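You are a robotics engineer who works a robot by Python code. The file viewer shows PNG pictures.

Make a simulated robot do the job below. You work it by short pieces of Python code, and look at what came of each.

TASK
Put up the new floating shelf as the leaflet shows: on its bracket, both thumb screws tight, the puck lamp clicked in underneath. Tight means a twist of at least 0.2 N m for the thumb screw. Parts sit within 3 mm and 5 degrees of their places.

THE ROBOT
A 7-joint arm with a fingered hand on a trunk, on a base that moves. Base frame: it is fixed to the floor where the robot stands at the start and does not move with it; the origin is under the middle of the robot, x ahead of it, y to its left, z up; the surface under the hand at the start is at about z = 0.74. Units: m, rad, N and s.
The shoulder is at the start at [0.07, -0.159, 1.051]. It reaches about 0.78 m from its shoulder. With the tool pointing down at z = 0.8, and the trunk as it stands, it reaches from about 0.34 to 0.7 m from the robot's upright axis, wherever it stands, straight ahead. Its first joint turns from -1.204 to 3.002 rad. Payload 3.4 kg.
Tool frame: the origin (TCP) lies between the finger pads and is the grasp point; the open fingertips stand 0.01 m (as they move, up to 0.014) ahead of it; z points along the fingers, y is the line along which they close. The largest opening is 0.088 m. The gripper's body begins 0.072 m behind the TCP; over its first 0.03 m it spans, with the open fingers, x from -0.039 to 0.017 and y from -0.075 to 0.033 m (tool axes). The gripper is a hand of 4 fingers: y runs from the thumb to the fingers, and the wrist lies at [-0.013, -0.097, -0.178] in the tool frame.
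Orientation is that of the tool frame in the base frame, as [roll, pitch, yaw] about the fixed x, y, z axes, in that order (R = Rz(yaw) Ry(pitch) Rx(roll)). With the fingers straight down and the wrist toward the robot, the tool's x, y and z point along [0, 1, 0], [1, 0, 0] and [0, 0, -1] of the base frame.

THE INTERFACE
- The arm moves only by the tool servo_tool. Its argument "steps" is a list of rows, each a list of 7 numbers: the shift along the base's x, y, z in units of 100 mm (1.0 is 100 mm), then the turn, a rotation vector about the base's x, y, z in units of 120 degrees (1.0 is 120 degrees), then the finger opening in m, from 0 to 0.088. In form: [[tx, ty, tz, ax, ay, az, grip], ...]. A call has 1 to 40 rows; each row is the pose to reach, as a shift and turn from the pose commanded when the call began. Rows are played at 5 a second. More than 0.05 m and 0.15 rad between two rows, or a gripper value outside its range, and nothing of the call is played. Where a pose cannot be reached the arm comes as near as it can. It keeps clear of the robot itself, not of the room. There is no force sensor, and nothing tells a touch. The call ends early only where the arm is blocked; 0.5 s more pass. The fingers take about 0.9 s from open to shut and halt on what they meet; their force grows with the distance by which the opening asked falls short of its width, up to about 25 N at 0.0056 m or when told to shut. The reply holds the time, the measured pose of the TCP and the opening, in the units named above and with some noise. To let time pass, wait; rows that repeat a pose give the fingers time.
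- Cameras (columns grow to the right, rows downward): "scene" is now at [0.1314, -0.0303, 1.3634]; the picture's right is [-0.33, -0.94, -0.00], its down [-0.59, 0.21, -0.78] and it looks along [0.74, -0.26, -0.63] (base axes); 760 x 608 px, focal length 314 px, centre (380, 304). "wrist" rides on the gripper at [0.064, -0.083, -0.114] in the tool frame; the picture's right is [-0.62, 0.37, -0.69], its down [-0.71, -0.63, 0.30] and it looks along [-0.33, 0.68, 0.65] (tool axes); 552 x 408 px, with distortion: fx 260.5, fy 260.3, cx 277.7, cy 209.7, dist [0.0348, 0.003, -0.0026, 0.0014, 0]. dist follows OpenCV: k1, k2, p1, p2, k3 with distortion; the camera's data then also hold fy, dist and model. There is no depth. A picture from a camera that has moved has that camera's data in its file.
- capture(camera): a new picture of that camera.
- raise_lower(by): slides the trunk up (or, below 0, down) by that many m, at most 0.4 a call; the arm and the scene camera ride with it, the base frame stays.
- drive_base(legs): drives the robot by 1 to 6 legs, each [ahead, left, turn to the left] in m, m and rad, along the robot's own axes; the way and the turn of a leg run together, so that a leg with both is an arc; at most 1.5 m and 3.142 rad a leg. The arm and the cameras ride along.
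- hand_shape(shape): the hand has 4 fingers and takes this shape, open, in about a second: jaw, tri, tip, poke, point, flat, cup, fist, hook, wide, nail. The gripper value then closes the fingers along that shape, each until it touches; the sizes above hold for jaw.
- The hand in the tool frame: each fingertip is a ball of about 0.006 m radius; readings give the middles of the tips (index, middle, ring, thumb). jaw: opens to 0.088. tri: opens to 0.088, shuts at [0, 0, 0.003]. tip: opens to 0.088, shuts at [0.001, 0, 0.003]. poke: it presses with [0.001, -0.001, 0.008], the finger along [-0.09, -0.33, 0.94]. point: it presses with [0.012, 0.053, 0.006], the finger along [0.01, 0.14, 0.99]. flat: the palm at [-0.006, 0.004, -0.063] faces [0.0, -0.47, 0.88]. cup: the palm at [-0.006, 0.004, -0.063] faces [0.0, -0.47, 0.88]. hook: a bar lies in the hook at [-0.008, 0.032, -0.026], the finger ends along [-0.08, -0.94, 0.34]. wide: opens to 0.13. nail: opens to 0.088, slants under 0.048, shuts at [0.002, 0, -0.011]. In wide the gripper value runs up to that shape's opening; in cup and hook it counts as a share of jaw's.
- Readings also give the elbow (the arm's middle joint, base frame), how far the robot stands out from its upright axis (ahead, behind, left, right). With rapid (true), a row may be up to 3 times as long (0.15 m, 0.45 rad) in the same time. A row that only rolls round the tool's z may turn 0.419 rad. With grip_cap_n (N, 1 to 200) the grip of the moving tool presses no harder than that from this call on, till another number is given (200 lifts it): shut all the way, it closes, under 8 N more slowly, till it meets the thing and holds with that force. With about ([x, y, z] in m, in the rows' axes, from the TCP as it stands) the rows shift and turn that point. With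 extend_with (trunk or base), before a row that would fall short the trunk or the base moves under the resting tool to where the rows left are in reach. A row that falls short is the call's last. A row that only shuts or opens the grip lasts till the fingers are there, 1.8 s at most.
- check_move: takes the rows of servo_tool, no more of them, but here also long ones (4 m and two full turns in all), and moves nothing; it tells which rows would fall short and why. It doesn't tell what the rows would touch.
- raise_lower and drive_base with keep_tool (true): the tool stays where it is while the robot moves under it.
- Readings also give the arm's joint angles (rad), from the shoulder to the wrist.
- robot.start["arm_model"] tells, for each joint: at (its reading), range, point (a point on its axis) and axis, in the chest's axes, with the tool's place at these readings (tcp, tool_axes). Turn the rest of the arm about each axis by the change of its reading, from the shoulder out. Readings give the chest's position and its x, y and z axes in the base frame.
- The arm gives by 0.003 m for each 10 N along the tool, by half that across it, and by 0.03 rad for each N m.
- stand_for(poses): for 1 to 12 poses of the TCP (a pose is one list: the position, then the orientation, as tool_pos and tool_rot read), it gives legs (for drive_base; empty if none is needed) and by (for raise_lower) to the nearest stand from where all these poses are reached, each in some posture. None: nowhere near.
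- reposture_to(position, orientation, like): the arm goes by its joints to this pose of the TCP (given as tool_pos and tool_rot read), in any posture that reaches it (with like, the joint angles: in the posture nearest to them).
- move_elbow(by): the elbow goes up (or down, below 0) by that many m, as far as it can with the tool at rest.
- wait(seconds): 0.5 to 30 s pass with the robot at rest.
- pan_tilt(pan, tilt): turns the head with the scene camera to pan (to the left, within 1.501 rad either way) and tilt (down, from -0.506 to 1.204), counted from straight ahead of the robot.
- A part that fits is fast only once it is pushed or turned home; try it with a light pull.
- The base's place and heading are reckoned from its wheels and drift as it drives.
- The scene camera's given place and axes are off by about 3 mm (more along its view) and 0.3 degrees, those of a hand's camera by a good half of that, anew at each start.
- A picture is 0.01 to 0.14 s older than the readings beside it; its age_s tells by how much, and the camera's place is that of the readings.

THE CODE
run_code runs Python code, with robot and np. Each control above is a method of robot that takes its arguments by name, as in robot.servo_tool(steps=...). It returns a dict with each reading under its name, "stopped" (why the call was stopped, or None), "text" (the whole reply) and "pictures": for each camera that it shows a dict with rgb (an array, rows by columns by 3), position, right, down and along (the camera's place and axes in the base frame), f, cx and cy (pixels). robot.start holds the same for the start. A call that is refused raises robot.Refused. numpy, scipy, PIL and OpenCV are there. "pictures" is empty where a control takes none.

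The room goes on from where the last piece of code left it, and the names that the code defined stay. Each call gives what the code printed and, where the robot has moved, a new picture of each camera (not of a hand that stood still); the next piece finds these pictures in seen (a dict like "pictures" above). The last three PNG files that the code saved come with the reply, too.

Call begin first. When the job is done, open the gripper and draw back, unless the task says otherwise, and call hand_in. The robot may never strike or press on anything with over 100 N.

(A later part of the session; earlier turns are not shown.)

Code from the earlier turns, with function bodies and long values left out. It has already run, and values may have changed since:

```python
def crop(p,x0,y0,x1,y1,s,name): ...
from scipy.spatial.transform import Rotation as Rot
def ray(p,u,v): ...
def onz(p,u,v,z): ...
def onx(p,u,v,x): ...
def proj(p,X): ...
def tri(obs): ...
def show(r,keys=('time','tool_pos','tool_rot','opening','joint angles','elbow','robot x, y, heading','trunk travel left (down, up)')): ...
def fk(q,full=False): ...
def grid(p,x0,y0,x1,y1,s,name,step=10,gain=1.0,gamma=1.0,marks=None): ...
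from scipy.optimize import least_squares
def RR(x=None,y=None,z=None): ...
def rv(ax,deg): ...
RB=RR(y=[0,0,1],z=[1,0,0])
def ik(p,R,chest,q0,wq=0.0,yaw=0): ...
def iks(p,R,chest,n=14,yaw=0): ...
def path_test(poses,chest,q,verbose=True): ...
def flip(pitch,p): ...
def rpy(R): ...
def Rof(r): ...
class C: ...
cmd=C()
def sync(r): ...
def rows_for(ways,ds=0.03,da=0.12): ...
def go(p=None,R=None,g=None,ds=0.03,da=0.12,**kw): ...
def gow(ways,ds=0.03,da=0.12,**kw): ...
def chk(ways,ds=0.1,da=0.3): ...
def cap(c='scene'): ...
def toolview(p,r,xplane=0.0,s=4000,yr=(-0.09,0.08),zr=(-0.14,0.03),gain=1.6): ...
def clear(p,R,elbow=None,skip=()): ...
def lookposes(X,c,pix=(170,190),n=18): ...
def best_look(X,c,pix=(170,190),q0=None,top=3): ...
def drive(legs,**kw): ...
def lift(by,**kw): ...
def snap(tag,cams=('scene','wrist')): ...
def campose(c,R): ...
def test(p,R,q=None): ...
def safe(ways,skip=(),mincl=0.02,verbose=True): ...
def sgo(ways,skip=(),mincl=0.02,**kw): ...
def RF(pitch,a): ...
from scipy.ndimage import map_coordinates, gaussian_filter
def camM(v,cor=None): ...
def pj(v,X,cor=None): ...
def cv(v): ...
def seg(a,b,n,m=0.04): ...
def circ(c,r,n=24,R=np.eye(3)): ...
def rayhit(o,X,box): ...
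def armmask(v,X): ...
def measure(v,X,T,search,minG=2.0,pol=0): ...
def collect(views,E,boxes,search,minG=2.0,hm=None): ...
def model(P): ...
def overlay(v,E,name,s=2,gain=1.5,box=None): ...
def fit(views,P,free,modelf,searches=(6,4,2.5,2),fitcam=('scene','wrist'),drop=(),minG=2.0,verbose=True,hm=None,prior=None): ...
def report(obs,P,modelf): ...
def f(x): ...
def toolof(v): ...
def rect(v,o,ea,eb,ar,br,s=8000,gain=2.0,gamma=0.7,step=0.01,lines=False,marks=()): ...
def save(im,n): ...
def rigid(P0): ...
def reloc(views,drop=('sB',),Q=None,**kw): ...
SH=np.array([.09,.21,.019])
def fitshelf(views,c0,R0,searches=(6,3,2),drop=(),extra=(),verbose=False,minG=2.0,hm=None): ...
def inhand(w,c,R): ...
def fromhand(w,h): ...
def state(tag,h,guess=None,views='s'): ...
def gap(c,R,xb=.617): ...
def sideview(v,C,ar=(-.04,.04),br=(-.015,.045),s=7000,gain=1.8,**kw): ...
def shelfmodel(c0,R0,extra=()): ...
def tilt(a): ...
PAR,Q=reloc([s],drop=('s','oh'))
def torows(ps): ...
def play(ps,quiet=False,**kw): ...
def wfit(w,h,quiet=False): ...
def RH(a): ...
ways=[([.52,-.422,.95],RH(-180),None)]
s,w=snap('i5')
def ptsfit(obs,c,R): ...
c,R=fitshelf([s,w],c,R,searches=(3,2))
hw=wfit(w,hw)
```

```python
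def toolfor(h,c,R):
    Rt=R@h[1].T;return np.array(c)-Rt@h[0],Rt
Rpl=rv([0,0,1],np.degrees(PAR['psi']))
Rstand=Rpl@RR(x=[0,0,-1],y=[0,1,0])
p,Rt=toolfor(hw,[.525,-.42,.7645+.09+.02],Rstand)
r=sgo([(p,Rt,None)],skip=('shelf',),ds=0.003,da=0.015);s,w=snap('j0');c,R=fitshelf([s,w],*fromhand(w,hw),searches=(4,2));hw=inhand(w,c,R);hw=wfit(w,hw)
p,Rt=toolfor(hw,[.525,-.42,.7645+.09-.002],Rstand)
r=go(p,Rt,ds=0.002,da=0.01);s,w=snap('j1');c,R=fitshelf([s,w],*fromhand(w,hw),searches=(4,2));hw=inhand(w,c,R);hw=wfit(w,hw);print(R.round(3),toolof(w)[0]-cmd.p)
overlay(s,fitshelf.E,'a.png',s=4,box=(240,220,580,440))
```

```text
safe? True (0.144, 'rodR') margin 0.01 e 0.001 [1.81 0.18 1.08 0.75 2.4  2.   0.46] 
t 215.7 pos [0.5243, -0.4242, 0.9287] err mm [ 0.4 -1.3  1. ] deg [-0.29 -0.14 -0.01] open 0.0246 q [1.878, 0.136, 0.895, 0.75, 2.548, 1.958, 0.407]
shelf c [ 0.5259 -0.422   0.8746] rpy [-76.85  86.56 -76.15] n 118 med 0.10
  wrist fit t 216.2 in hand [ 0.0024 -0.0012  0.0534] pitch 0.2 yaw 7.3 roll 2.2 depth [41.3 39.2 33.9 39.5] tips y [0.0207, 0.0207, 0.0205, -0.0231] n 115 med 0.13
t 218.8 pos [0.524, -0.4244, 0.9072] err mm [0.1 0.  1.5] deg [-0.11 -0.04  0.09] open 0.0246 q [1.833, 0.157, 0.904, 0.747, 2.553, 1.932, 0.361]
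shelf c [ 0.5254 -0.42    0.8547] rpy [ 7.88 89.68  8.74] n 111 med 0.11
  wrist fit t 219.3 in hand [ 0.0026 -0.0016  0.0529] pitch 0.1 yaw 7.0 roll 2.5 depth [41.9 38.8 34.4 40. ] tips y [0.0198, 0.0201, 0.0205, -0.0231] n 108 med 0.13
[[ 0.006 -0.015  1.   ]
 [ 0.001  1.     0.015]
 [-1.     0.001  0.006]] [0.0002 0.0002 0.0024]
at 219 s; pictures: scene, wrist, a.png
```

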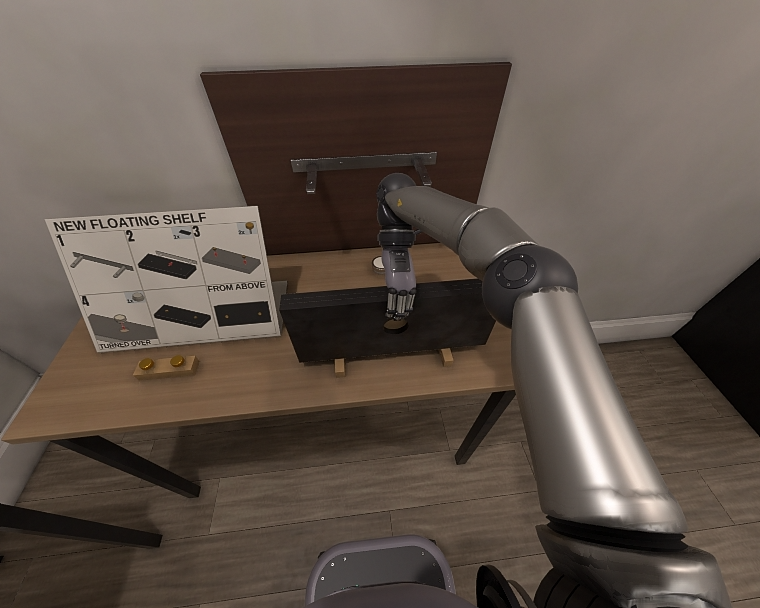

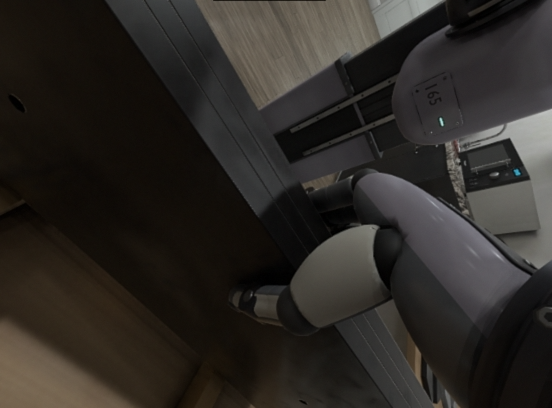

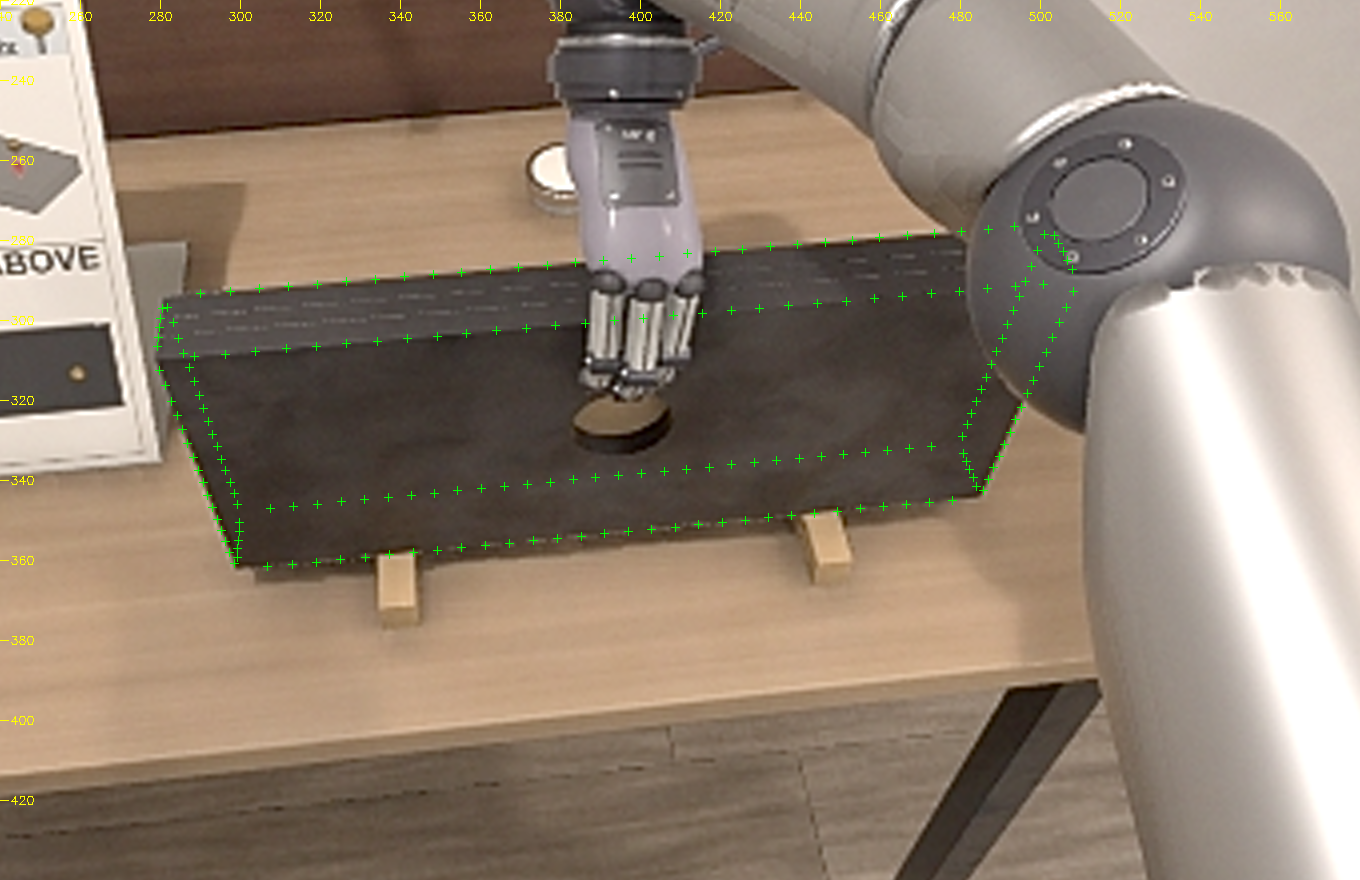

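```python
r=go(g=0.034,quiet=True);r=go(g=0.034,quiet=True);r=go(g=0.042,quiet=True);r=go(g=0.042,quiet=True);r=go(g=0.062);r=go(g=0.062)
s,w=snap('j2');c,R=fitshelf([s],c,R,searches=(3,2))
r=drive([[0.10,0,0]],keep_tool=True);cmd.stand=4
robot.pan_tilt(pan=-0.05,tilt=0.9)
s,w=snap('j3');PAR,Q=reloc([s],drop=('s','oh','ol','pB','tr'));c,R=fitshelf([s],c,R,searches=(4,2));print(R.round(3))
cmd.p,cmd.R=toolof(w);hw=inhand(w,c,R);print(hw[0])
overlay(s,fitshelf.E,'a.png',s=4,box=(240,240,580,460))
```

```text
t 223.9 pos [0.5238, -0.4261, 0.9068] err mm [-0.1 -1.7  1.1] deg [-0.1  -0.16  0.19] open 0.0624 q [1.82, 0.148, 0.904, 0.721, 2.548, 1.937, 0.351]
t 224.2 pos [0.5238, -0.4261, 0.9068] err mm [-0.1 -1.7  1.1] deg [-0.1  -0.16  0.07] open 0.0624 q [1.82, 0.148, 0.904, 0.721, 2.548, 1.937, 0.351]
shelf c [ 0.5267 -0.4196  0.8537] rpy [ 7.3  89.52  8.17] n 77 med 0.10
stopped: None | time=227.4 | tool_pos=[0.5252, -0.4261, 0.9062] | tool_rot=[-3.136, 0.125, -1.515] | opening=0.0624 | joint angles=[2.065, 0.449, 0.876, 1.506, 2.578, 1.618, 0.609] | elbow=[0.4075, -0.6075, 1.1822] | robot x, y, heading=[0.1021, -0.3485, -0.007] | trunk travel left (down, up)=[-0.697, 0.143]
search 8 n 104 med|r| 0.115
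search 4 n 106 med|r| 0.090
search 2.5 n 106 med|r| 0.084
{'dx': (0.0009, 0.0001), 'dy': (-0.0021, 0.0002), 'dz': (-0.0004, 0.0002), 'dpsi': (-0.0036, 0.0003)}
shelf c [ 0.5269 -0.4197  0.8542] rpy [-10.24  89.65  -9.59] n 99 med 0.09
[[ 0.006 -0.011  1.   ]
 [-0.001  1.     0.011]
 [-1.    -0.001  0.006]]
[ 0.0019 -0.0023  0.0528]
at 229 s; pictures: scene, wrist, a.png
```

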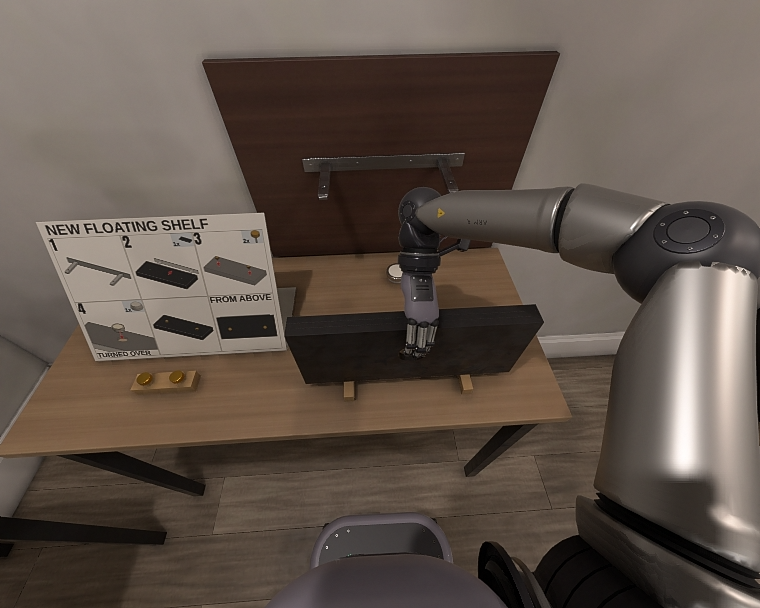

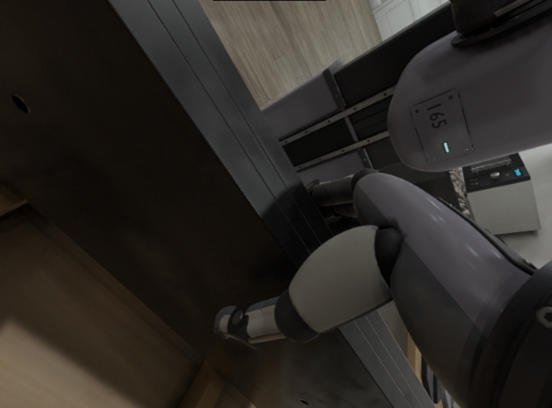

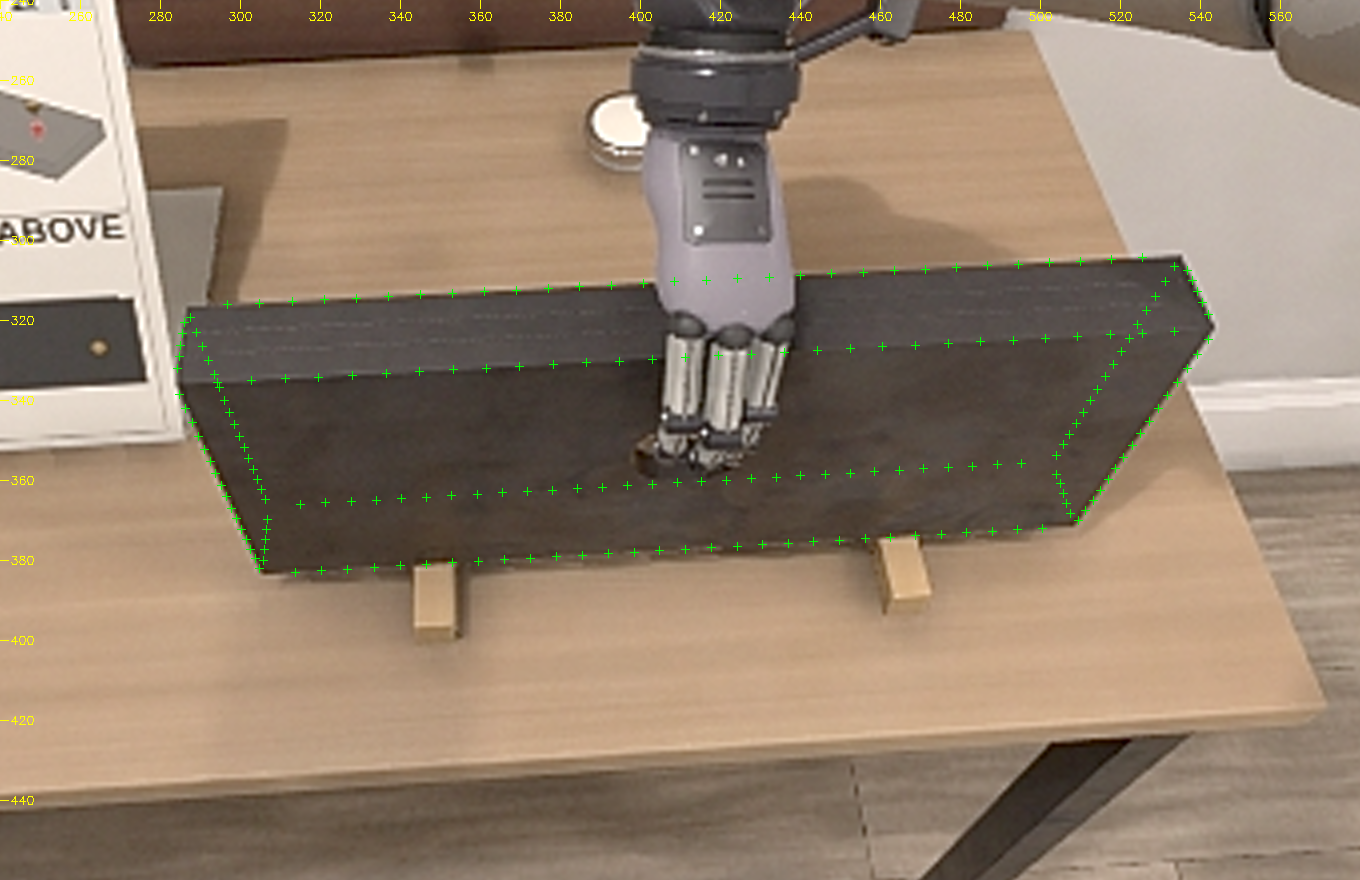

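```python
HR0=np.array([[0,-1,0],[0,0,-1],[1,0,0.]])
cS,RS=c.copy(),R.copy();cS[2]=.8545
def deep(d,y=0.0,x=-0.006,pitch=0): return toolfor((np.array([x,y,.09-d]),rv([1,0,0],-pitch)@HR0),cS,RS)
r=go(*deep(.040),g=0.05,ds=0.003,da=0.02)
for d in (.046,.050,.053,.056,.059,.062):
    r=go(*deep(d),ds=0.002,quiet=True);s,w=snap('k');p,Rt=toolof(w)
    c,R=fitshelf([s],c,R,searches=(3,2));print(d,'err',((p-cmd.p)*1000).round(1),np.degrees(Rot.from_matrix(Rt@cmd.R.T).as_rotvec()).round(2),'tilt %.2f'%np.degrees(np.arcsin(R[0,0])),cmd.last['fingertips'])
    if (p-cmd.p)[2]>.0022 or abs(R[0,0])>.03: break
grid(w,160,100,460,400,4,'a.png',gain=3,gamma=.7,step=20)
```

```text
t 230.7 pos [0.5265, -0.4263, 0.9037] err mm [-0.2 -0.6 -0.8] deg [ 0.12 -0.03  0.19] open 0.0521 q [2.073, 0.38, 0.846, 1.477, 2.567, 1.634, 0.702]
shelf c [ 0.5269 -0.4198  0.8541] rpy [-9.55 89.67 -8.89] n 99 med 0.09
0.046 err [ 0.3 -0.8  0.5] [0.18 0.07 0.32] tilt 0.32 [[0.0051, 0.0317, 0.0042], [-0.009, 0.031, 0.0031], [-0.0227, 0.031, -0.0001], [0.0, -0.0321, 0.0033]]
shelf c [ 0.5269 -0.4198  0.8541] rpy [-9.94 89.66 -9.28] n 99 med 0.10
0.05 err [ 0.7 -1.9  0.7] [ 0.11 -0.16  0.29] tilt 0.34 [[0.0051, 0.0317, 0.0042], [-0.009, 0.031, 0.0031], [-0.0227, 0.031, -0.0001], [0.0, -0.0321, 0.0033]]
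shelf c [ 0.5269 -0.4198  0.8541] rpy [-8.79 89.64 -8.14] n 100 med 0.10
0.053 err [ 0.6 -1.5 -0.2] [ 0.1  -0.    0.27] tilt 0.35 [[0.0051, 0.0317, 0.0042], [-0.009, 0.031, 0.0031], [-0.0227, 0.031, -0.0001], [0.0, -0.0321, 0.0033]]
shelf c [ 0.5269 -0.4198  0.8541] rpy [-12.87  89.66 -12.21] n 99 med 0.08
0.056 err [ 1.4 -0.3 -0.3] [0.09 0.02 0.19] tilt 0.34 [[0.0055, 0.0286, 0.0032], [-0.0083, 0.0298, 0.0032], [-0.0228, 0.0269, -0.0006], [-0.0007, -0.0287, 0.0027]]
shelf c [ 0.5268 -0.4198  0.8541] rpy [-12.62  89.64 -11.97] n 97 med 0.08
0.059 err [-0.  -0.1  0.4] [0.1  0.07 0.41] tilt 0.35 [[0.0045, 0.0305, 0.0041], [-0.0085, 0.0315, 0.0035], [-0.0228, 0.0308, 0.0002], [-0.0001, -0.034, 0.0028]]
shelf c [ 0.5268 -0.4198  0.8541] rpy [-11.29  89.59 -10.64] n 100 med 0.08
0.062 err [1.2 0.2 3.1] [-0.1   0.15  0.37] tilt 0.40 [[0.0053, 0.0303, 0.0033], [-0.0085, 0.0315, 0.0035], [-0.0228, 0.0308, 0.0002], [-0.0013, -0.031, 0.0029]]
at 238 s; pictures: scene, wrist, a.png
```

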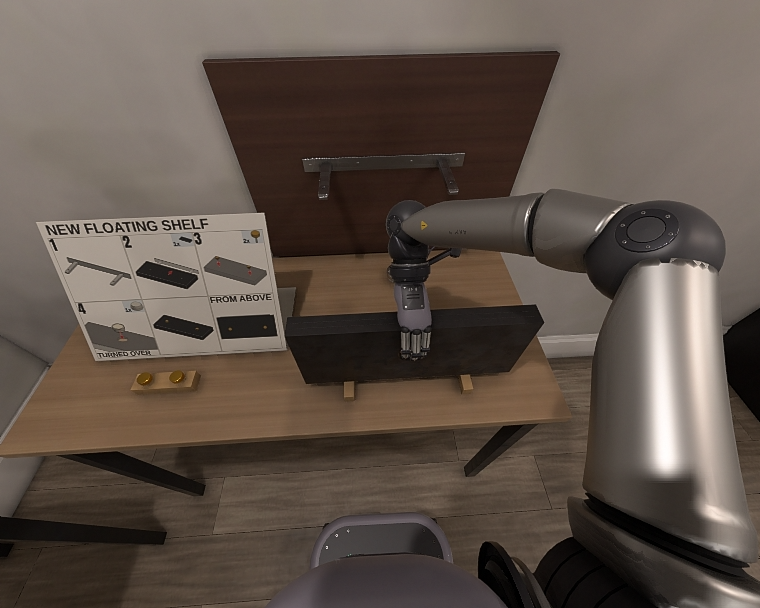

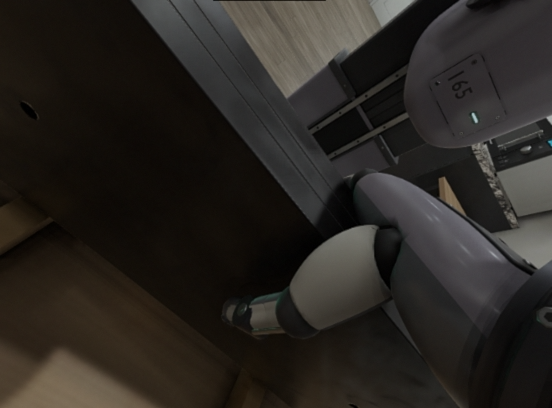

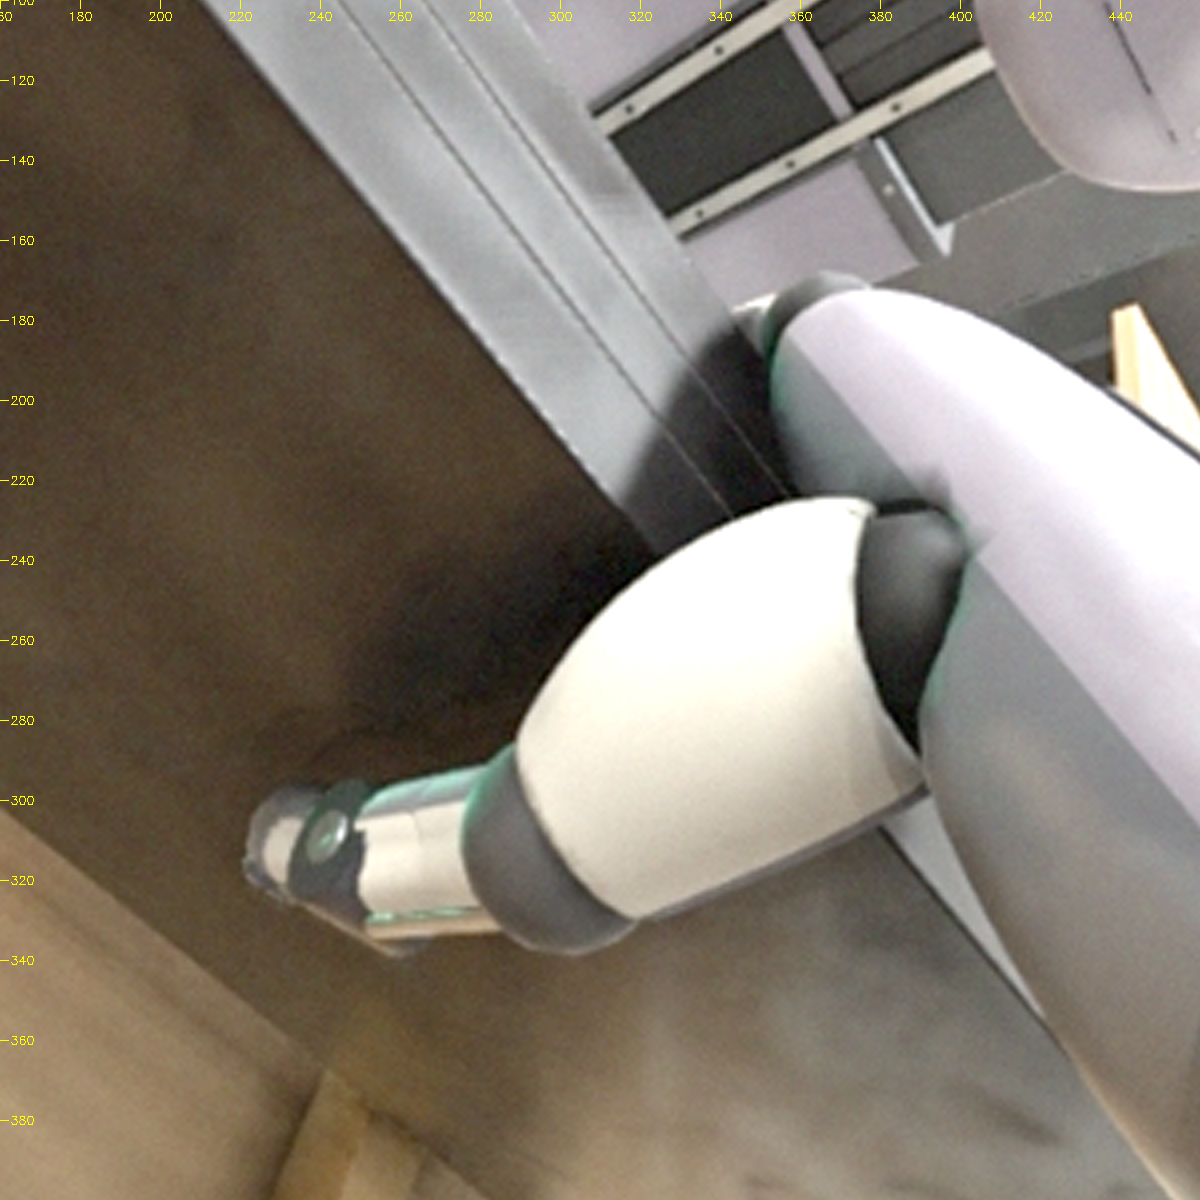

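```python
r=go(*deep(.0595),ds=0.002,quiet=True)
r=go(g=0.04,quiet=True);r=go(g=0.0,quiet=True);r=go(g=0.0);print(r['fingertips'])
s,w=snap('k1');hw=inhand(w,c,R);s,w,c,R,hw=state('k1',hw);print(R.round(3))
grid(s,340,280,490,400,8,'a.png',gain=2.5,gamma=.7,step=20)
```

```text
t 240.9 pos [0.5272, -0.4261, 0.8838] err mm [ 0.4 -0.4 -1.2] deg [ 0.18 -0.32  0.36] open 0.0281 q [2.04, 0.374, 0.834, 1.48, 2.546, 1.592, 0.693]
[[0.0051, 0.0211, 0.0032], [-0.0086, 0.0167, 0.0019], [-0.0234, 0.0232, -0.0001], [-0.0003, -0.0225, 0.0015]]
shelf c [ 0.523  -0.4212  0.8553] rpy [129.89  87.4  132.06] n 109 med 0.24
  tool err mm [ 1.3 -0.8  0.7] deg [ 0.12 -0.27  0.25] rel pitch 2.3 in hand [-0.0055  0.0053  0.0304]
  tips(tool y) [0.0211, 0.0167, 0.0232, -0.0225] depth [63.2 62.1 60.9 59.9] normal [-17.1 -12.4 -18.6  26.6] lat [-9.3  4.4 19.3 -4.8]
[[-0.03  -0.037  0.999]
 [ 0.034  0.999  0.038]
 [-0.999  0.035 -0.029]]
at 242 s; pictures: scene, wrist, a.png
```

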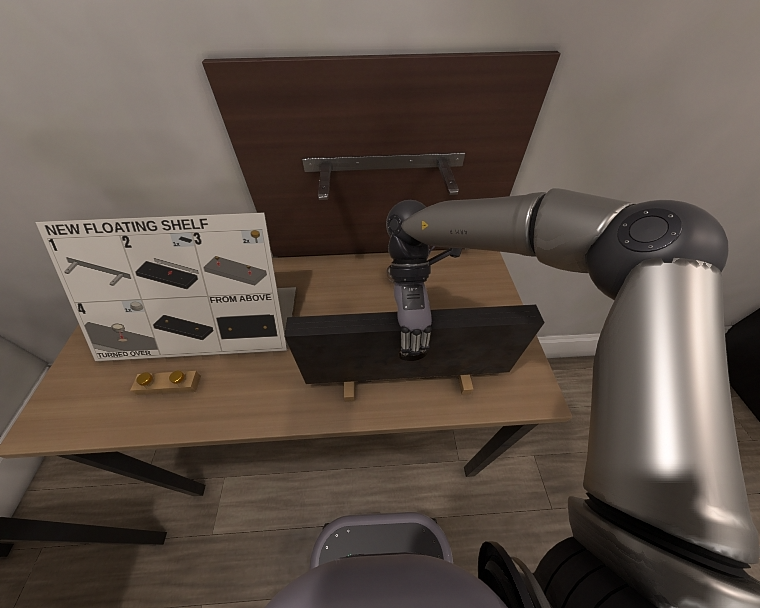

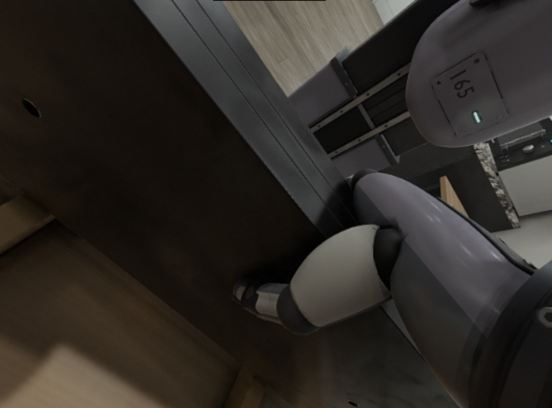

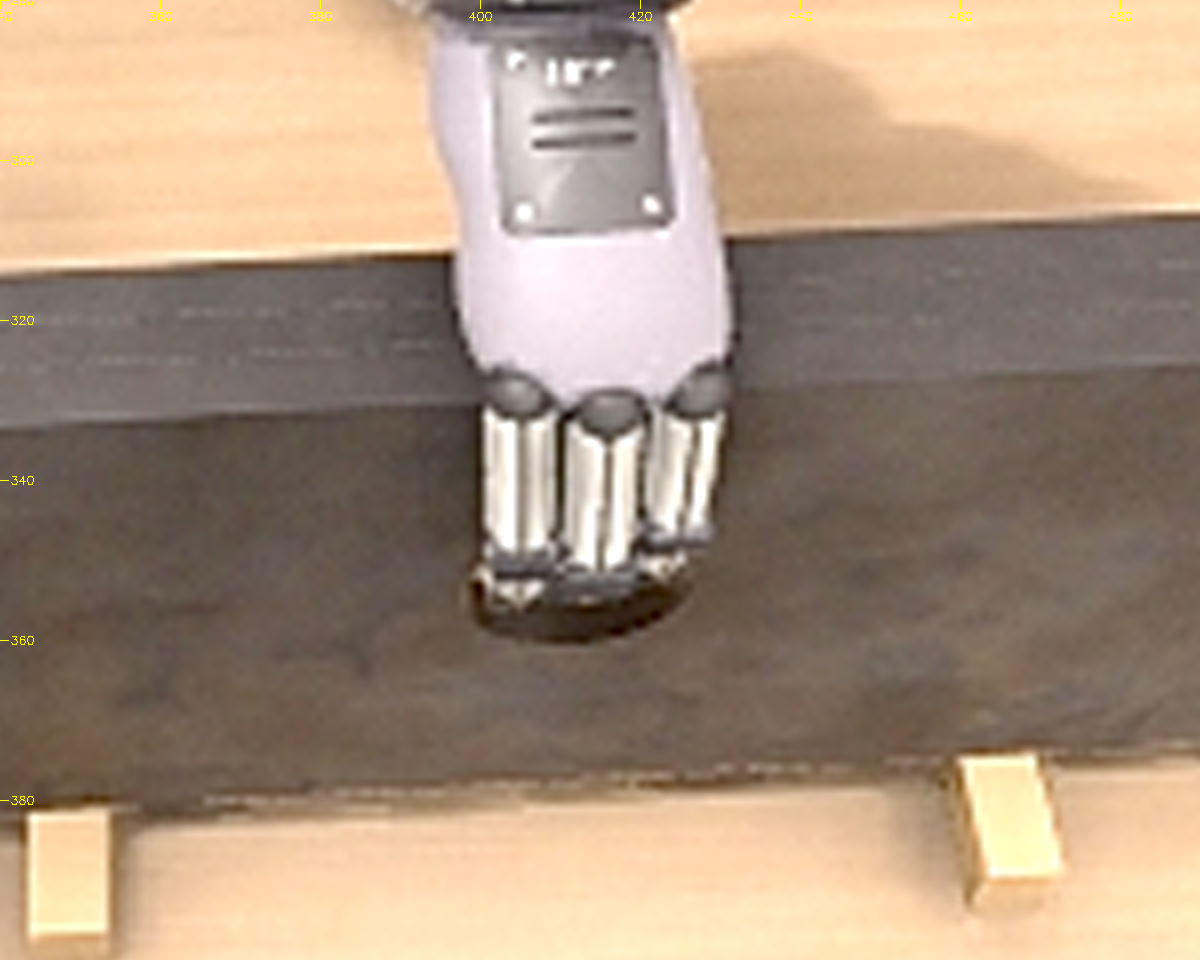

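```python
def shelfmodel(c0,R0,extra=()):
    def m(Q):
        R=Rot.from_rotvec([Q['a'],Q['b'],Q['c']]).as_matrix()@R0;c=c0+[Q['x'],Q['y'],Q['z']];G=lambda X:X@R.T+c;E={}
        Wd,L,H=SH;cs=[(-Wd,L),(-Wd,-L),(Wd,-L),(Wd,L)]
        for i in range(4):
            a,b=cs[i],cs[(i+1)%4];n=(60 if i==0 else 40) if i%2==0 else 24
            E['sT%d'%i]=G(seg([*a,H],[*b,H],n));E['sB%d'%i]=G(seg([*a,-H],[*b,-H],n));E['sV%d'%i]=G(seg([*a,-H],[*a,H],6,.2))
        m.c,m.R=c,R;return E,[(c,R,SH-3e-4)]+list(extra)
    return m
def holes(w,c,R,rad=9):
    """dark blobs of the two screw holes near where the model puts them"""
    out=[]
    for y in (-.13,.13):
        u,v=pj(w,c+R@np.array([-.01,y,.019]))[0]
        if not(rad<u<w['rgb'].shape[1]-rad and rad<v<w['rgb'].shape[0]-rad): continue
        u0,v0=int(round(u)),int(round(v));a=gaussian_filter(w['rgb'].astype(float).mean(2),.6)[v0-rad:v0+rad+1,u0-rad:u0+rad+1]
        bg=np.median(a);d=np.maximum(bg-a-0.35*(bg-a.min()),0);yy,xx=np.mgrid[-rad:rad+1,-rad:rad+1]
        out.append((y,np.array([u0+(d*xx).sum()/d.sum(),v0+(d*yy).sum()/d.sum()]),np.array([u,v]),bg-a.min()))
    return out
def state(tag,h,views='sw',searches=(3,2),new=True,vs=None):
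    s,w=snap(tag) if vs is None else vs;c,R=fromhand(w,h)
    c,R=fitshelf([s] if views=='s' else [s,w],c,R,searches=searches,minG=1.5);h=inhand(w,c,R)
    p,Rt=toolof(w);tips=(np.array(w['r']['fingertips'])@Rt.T+p-c)@R
    print('  err mm',((p-cmd.p)*1000).round(1),'deg',np.degrees(Rot.from_matrix(Rt@cmd.R.T).as_rotvec()).round(2),'| rel pitch %.1f yaw %.1f roll %.1f'%tuple(np.degrees([np.arctan2(h[1][1,0],h[1][2,0]),np.arcsin(h[1][0,0]),np.arcsin(h[1][0,2])])),'in hand',h[0].round(4))
    print('  tips y',[t[1] for t in w['r']['fingertips']],'depth',((tips[:,0]+.09)*1000).round(1),'normal',(tips[:,2]*1000).round(1),'holes',[(m.round(1),(m-q).round(1)) for y,m,q,k in holes(w,c,R)])
    return s,w,c,R,h
hw=inhand(w,cS,RS);s,w,c,R,hw=state('',hw,vs=(s,w),searches=(2,2))
p0,R0=cmd.p.copy(),cmd.R.copy()
r=go(p0+[0,0,.008],ds=0.001);s,w,c,R,hw=state('k2',hw)
r=go(p0+[.072,0.003,.008],ds=0.004);s,w,c,R,hw=state('k3',hw)
overlay(s,fitshelf.E,'a.png',s=4,box=(240,200,580,420));overlay(w,fitshelf.E,'b.png',s=2,gain=2.5)
```

```text
shelf c [ 0.526  -0.4198  0.8546] rpy [92.94 89.88 93.75] n 201 med 0.17
  err mm [ 1.3 -0.8  0.7] deg [ 0.12 -0.27  0.25] | rel pitch 0.6 yaw -0.1 roll 0.1 in hand [-0.0067  0.0023  0.0311]
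  tips y [0.0211, 0.0167, 0.0232, -0.0225] depth [62.3 61.  59.1 60.1] normal [-19.1 -14.8 -21.3  24.5] holes [(array([ 30.6, 108.6]), array([-1.7, -2.6]))]
t 243.9 pos [0.5284, -0.4273, 0.8872] err mm [ 1.6 -1.6 -5.8] deg [0.   0.03 0.25] open 0.0276 q [2.047, 0.377, 0.836, 1.482, 2.55, 1.602, 0.698]
shelf c [ 0.525  -0.4221  0.8571] rpy [-140.7    88.78 -140.74] n 221 med 0.17
  err mm [ 1.  -0.5 -5.2] deg [ 0.05 -0.06  0.31] | rel pitch 1.4 yaw 0.7 roll 1.0 in hand [-0.0042  0.003   0.0307]
  tips y [0.0218, 0.0167, 0.0232, -0.0203] depth [63.1 61.5 59.4 61. ] normal [-19.3 -14.5 -21.3  22.7] holes [(array([ 33.6, 102.9]), array([0.7, 1.9]))]
t 249.1 pos [0.5991, -0.4242, 0.8926] err mm [ 0.3 -1.5 -0.4] deg [-0.05  0.03  0.25] open 0.0267 q [1.894, 0.192, 0.855, 0.983, 2.545, 1.812, 0.534]
shelf c [ 0.5959 -0.4188  0.8615] rpy [-137.48   88.49 -136.77] n 183 med 0.13
  err mm [ 0.9 -0.4  0.2] deg [-0.01  0.02  0.28] | rel pitch 1.4 yaw 1.0 roll 0.2 in hand [-0.0045  0.0039  0.0316]
  tips y [0.0218, 0.0181, 0.0252, -0.0193] depth [62.3 60.1 59.2 59.2] normal [-18.6 -15.  -22.1  22.5] holes [(array([ 30.9, 105.1]), array([-1.3,  1.5])), (array([348.5, 400.4]), array([0.7, 2.3]))]
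at 250 s; pictures: scene, wrist, a.png, b.png
```

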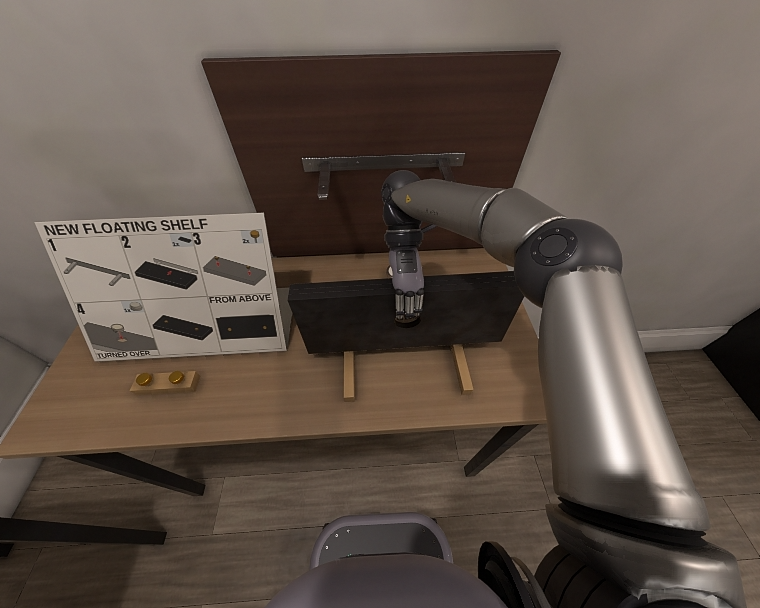

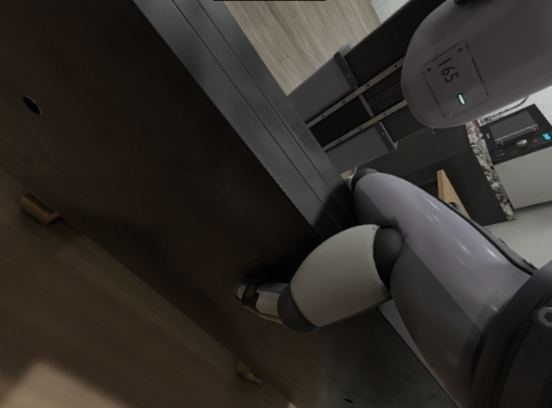

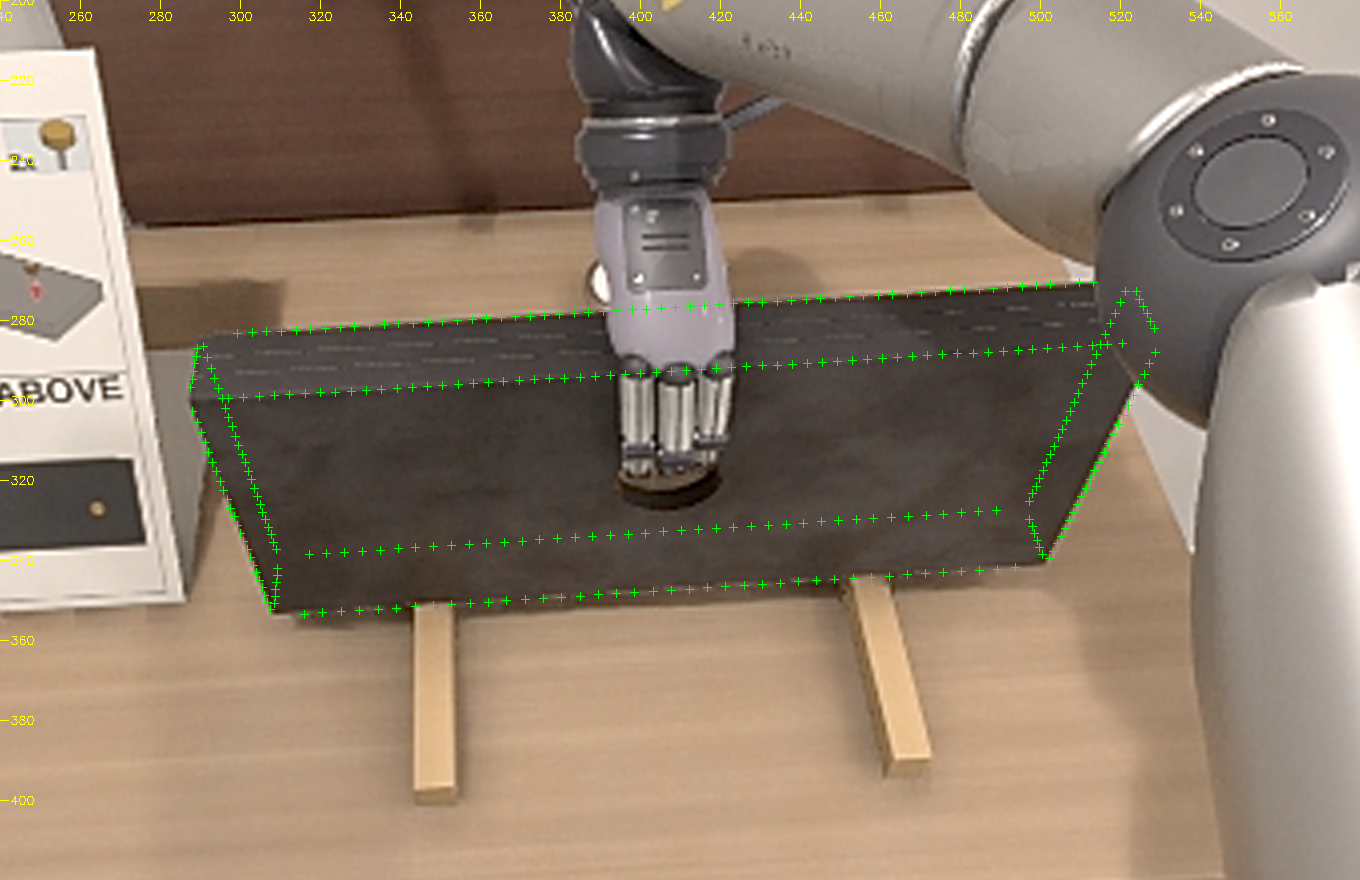

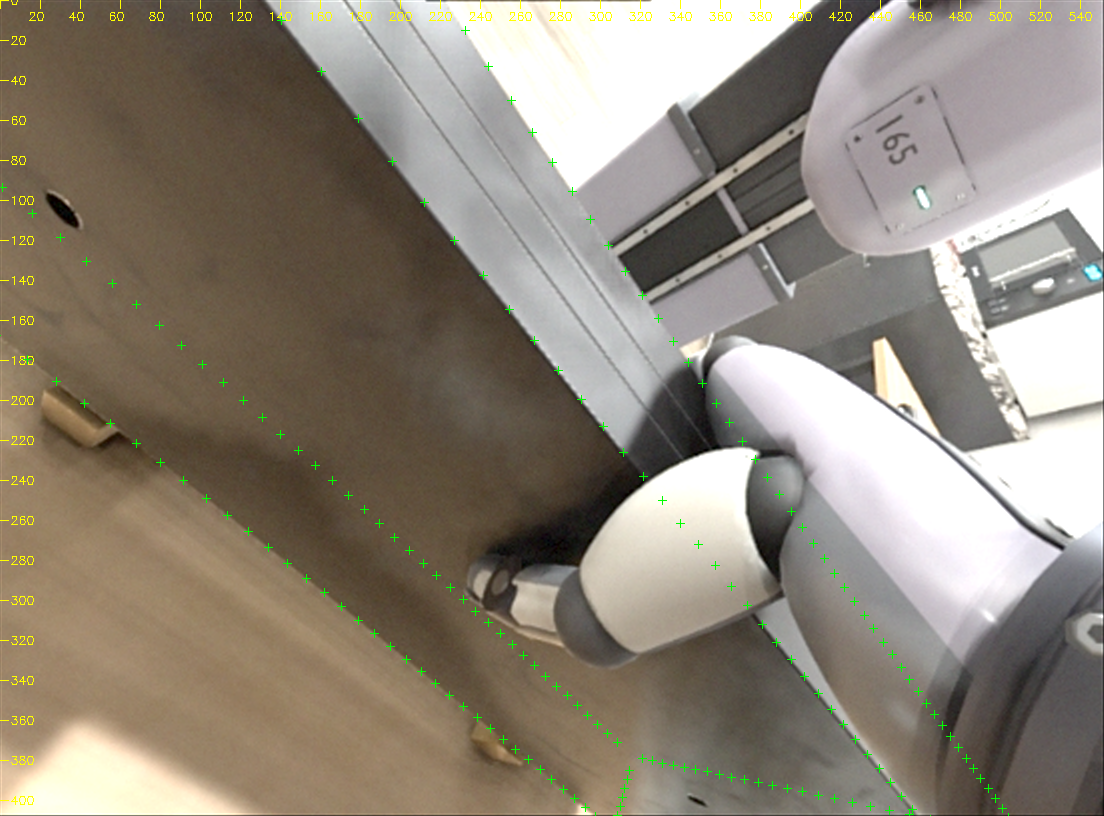

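```python
Rpl=rv([0,0,1],np.degrees(PAR['psi']))
def swing(phi):
    R=Rpl@rv([0,1,0],phi);t=1-phi/90;e=np.array([.578+.14*t,-.419,.773+.03*t*t])
    return e-R@np.array([.09,0,-.019]),R
print(safe([(*toolfor(hw,*swing(f)),None) for f in (75,60,40,20,0)],skip=('shelf',)))
f0=88
for f in (65,45):
    r=gow([(*toolfor(hw,*swing(b)),None) for b in np.linspace(f0,f,12)[1:]],ds=0.005,da=0.04);f0=f
    s,w,c,R,hw=state('m%d'%f,hw,searches=(5,3,2))
overlay(s,fitshelf.E,'a.png',s=4,box=(240,200,580,420));overlay(w,fitshelf.E,'b.png',s=2,gain=2.5)
```

```text
safe? False (0.016, 'table') margin 0.24 e 0.000 [1.39 0.79 1.15 2.23 0.13 1.33 1.81] 
False
t 252.7 pos [0.5856, -0.4268, 0.8948] err mm [-0.  -2.4 -0.1] deg [ 0.21  0.18 -0.07] open 0.0278 q [2.18, 0.429, 0.81, 1.644, 2.3, 1.244, 0.777]
shelf c [ 0.5979 -0.4206  0.8636] rpy [ 0.85 65.35  0.2 ] n 201 med 0.32
  err mm [ 1.  -0.9 -0.8] deg [0.14 0.1  0.02] | rel pitch 1.7 yaw 1.3 roll 1.6 in hand [-0.0039  0.0033  0.0324]
  tips y [0.0231, 0.0188, 0.0262, -0.0174] depth [61.8 60.  59.1 58.1] normal [-20.3 -16.5 -24.2  19.9] holes [(array([40.9, 97.2]), array([ 5.2, -2.6]))]
t 256.1 pos [0.5773, -0.4257, 0.8811] err mm [ 0.6 -1.2 -1.2] deg [-0.13  0.34 -0.06] open 0.0283 q [2.358, 0.428, 0.656, 2.016, 1.941, 0.826, 1.117]
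shelf c [ 0.5913 -0.4195  0.8528] rpy [-0.01 50.03  0.8 ] n 213 med 0.12
  err mm [-0.9  0.3 -0.4] deg [-0.14  0.39  0.11] | rel pitch 6.3 yaw 1.1 roll 1.8 in hand [-0.0041  0.0101  0.0315]
  tips y [0.0245, 0.0188, 0.0278, -0.017] depth [63.4 61.6 60.3 57. ] normal [-17.1 -12.  -21.6  23.7] holes [(array([48.8, 96.1]), array([-1.6, -0.1])), (array([346.3, 395.6]), array([1.4, 1.9]))]
at 257 s; pictures: scene, wrist, a.png, b.png
```

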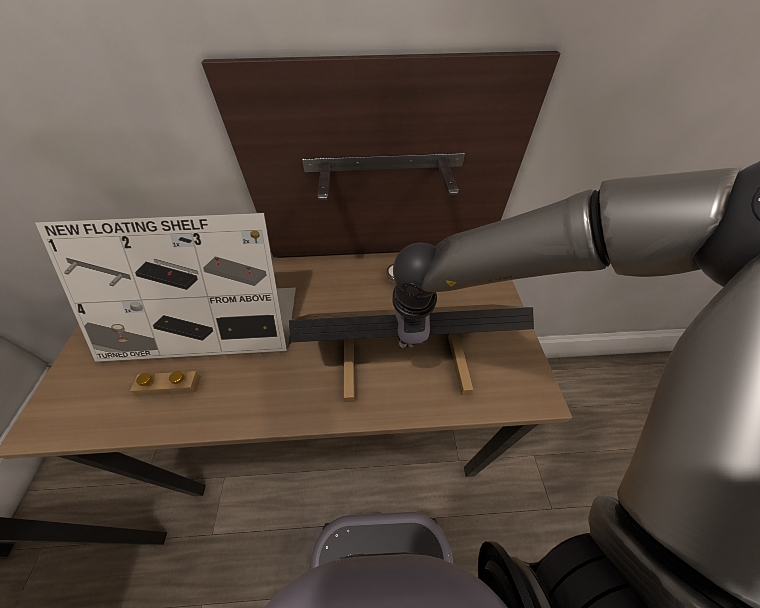

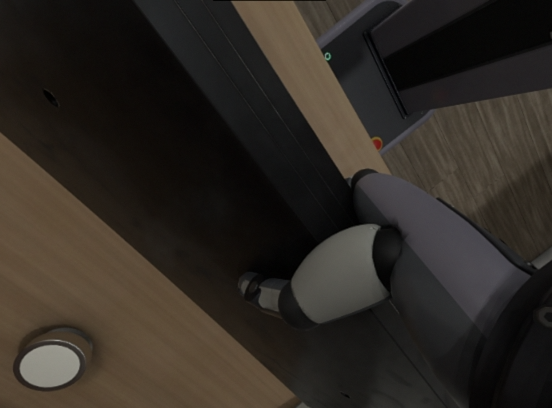

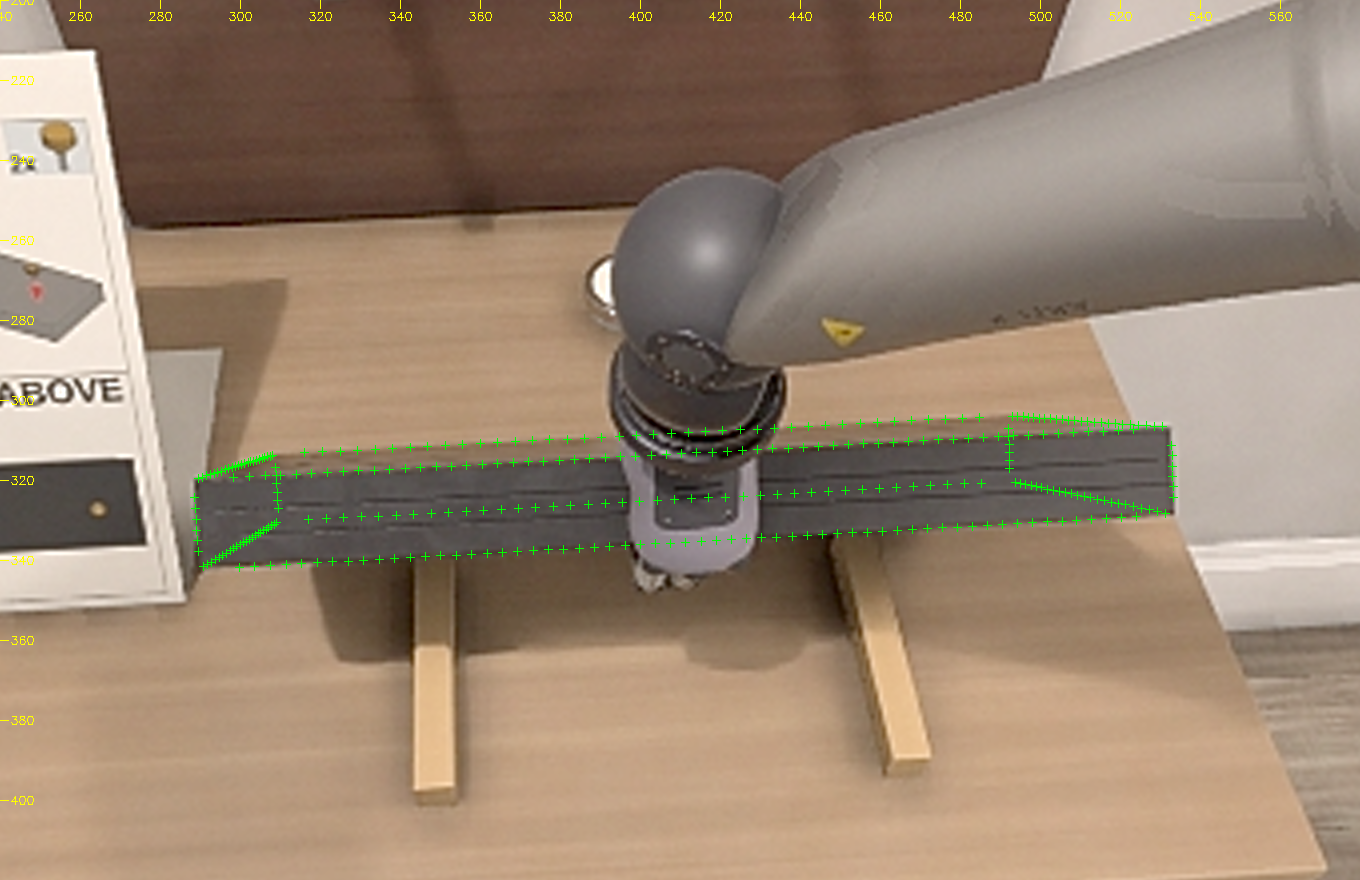

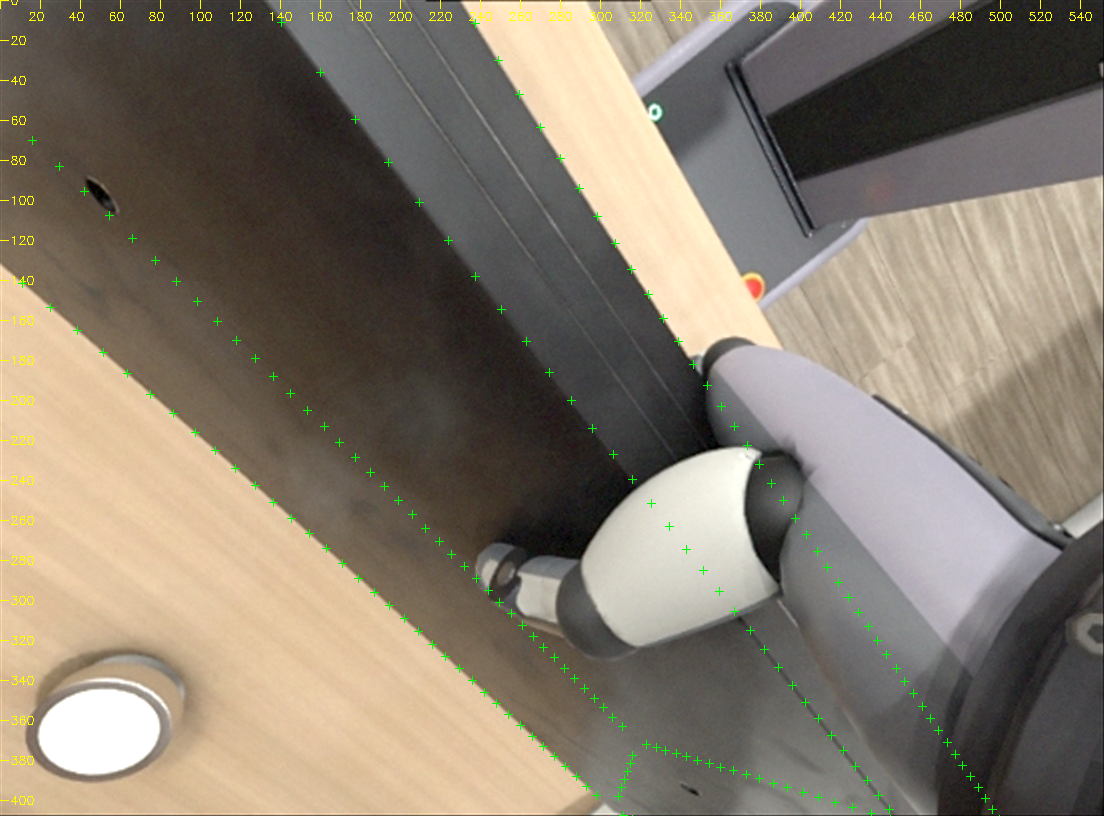

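```python
def swing(phi):
    R=Rpl@rv([0,1,0],phi);t=1-phi/90;e=np.array([.578+.14*t,-.419,.773+.04*t**3])
    return e-R@np.array([.09,0,-.019]),R
f0=50
for f in (28,12,0):
    r=gow([(*toolfor(hw,*swing(b)),None) for b in np.linspace(f0,f,12)[1:]],ds=0.005,da=0.04)
    s,w,c,R,hw=state('m%d'%f,hw,searches=(6,3,2));f0=np.degrees(np.arcsin(-R[2,0]))
    if f0-f>6: break
overlay(s,fitshelf.E,'a.png',s=4,box=(240,200,580,420));overlay(w,fitshelf.E,'b.png',s=2,gain=2.5)
```

```text
t 259.6 pos [0.5782, -0.4265, 0.8653] err mm [-0.4 -1.7 -0.9] deg [ 0.13  0.2  -0.22] open 0.0288 q [2.381, 0.311, 0.515, 2.258, 1.038, 0.672, 2.014]
shelf c [ 0.6017 -0.4213  0.842 ] rpy [-0.81 30.52  0.26] n 152 med 0.12
  err mm [-0.3 -0.2 -0.7] deg [ 0.05  0.09 -0.14] | rel pitch 8.8 yaw 1.4 roll 1.2 in hand [-0.0031  0.0131  0.0306]
  tips y [0.0269, 0.0207, 0.0311, -0.0141] depth [64.7 63.  62.4 56.8] normal [-17.7 -12.  -22.8  22.4] holes [(array([51. , 92.6]), array([-0.2, -0.7])), (array([345.9, 388. ]), array([1. , 1.1]))]
t 262.8 pos [0.5849, -0.426, 0.8495] err mm [-0.7 -1.8 -1.7] deg [-0.01  0.26 -0.21] open 0.0308 q [2.124, 0.349, 0.536, 2.314, 0.438, 1.093, 2.396]
shelf c [ 0.6159 -0.4197  0.8355] rpy [-0.48 11.67 -0.43] n 148 med 0.16
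  err mm [ 0.5 -0.6 -0.8] deg [-0.08  0.15 -0.14] | rel pitch 8.3 yaw 2.4 roll 1.0 in hand [-0.0042  0.0131  0.0308]
  tips y [0.027, 0.0201, 0.0311, -0.0129] depth [65.3 61.3 61.7 56.6] normal [-17.6 -11.3 -22.6  21.4] holes [(array([59.6, 87.2]), array([ 6.4, -6.5])), (array([343.3, 388.5]), array([-0.2,  2.3]))]
t 266.8 pos [0.5951, -0.428, 0.8407] err mm [-0.8 -2.   0.1] deg [ 0.04  0.27 -0.16] open 0.0311 q [1.974, 0.314, 0.485, 2.257, 0.169, 1.307, 2.52]
shelf c [ 0.6259 -0.4208  0.8306] rpy [0.78 2.81 2.3 ] n 191 med 0.18
  err mm [ 0.7 -0.5  0.7] deg [ 0.    0.21 -0.18] | rel pitch 10.9 yaw 0.7 roll 1.8 in hand [-0.0043  0.0145  0.0277]
  tips y [0.027, 0.0205, 0.0312, -0.0124] depth [68.6 65.6 65.6 58.3] normal [-16.5 -10.9 -22.2  21.4] holes [(array([61.6, 94. ]), array([2.3, 1.7])), (array([347.3, 386.7]), array([-2. , -1.9]))]
at 267 s; pictures: scene, wrist, a.png, b.png
```

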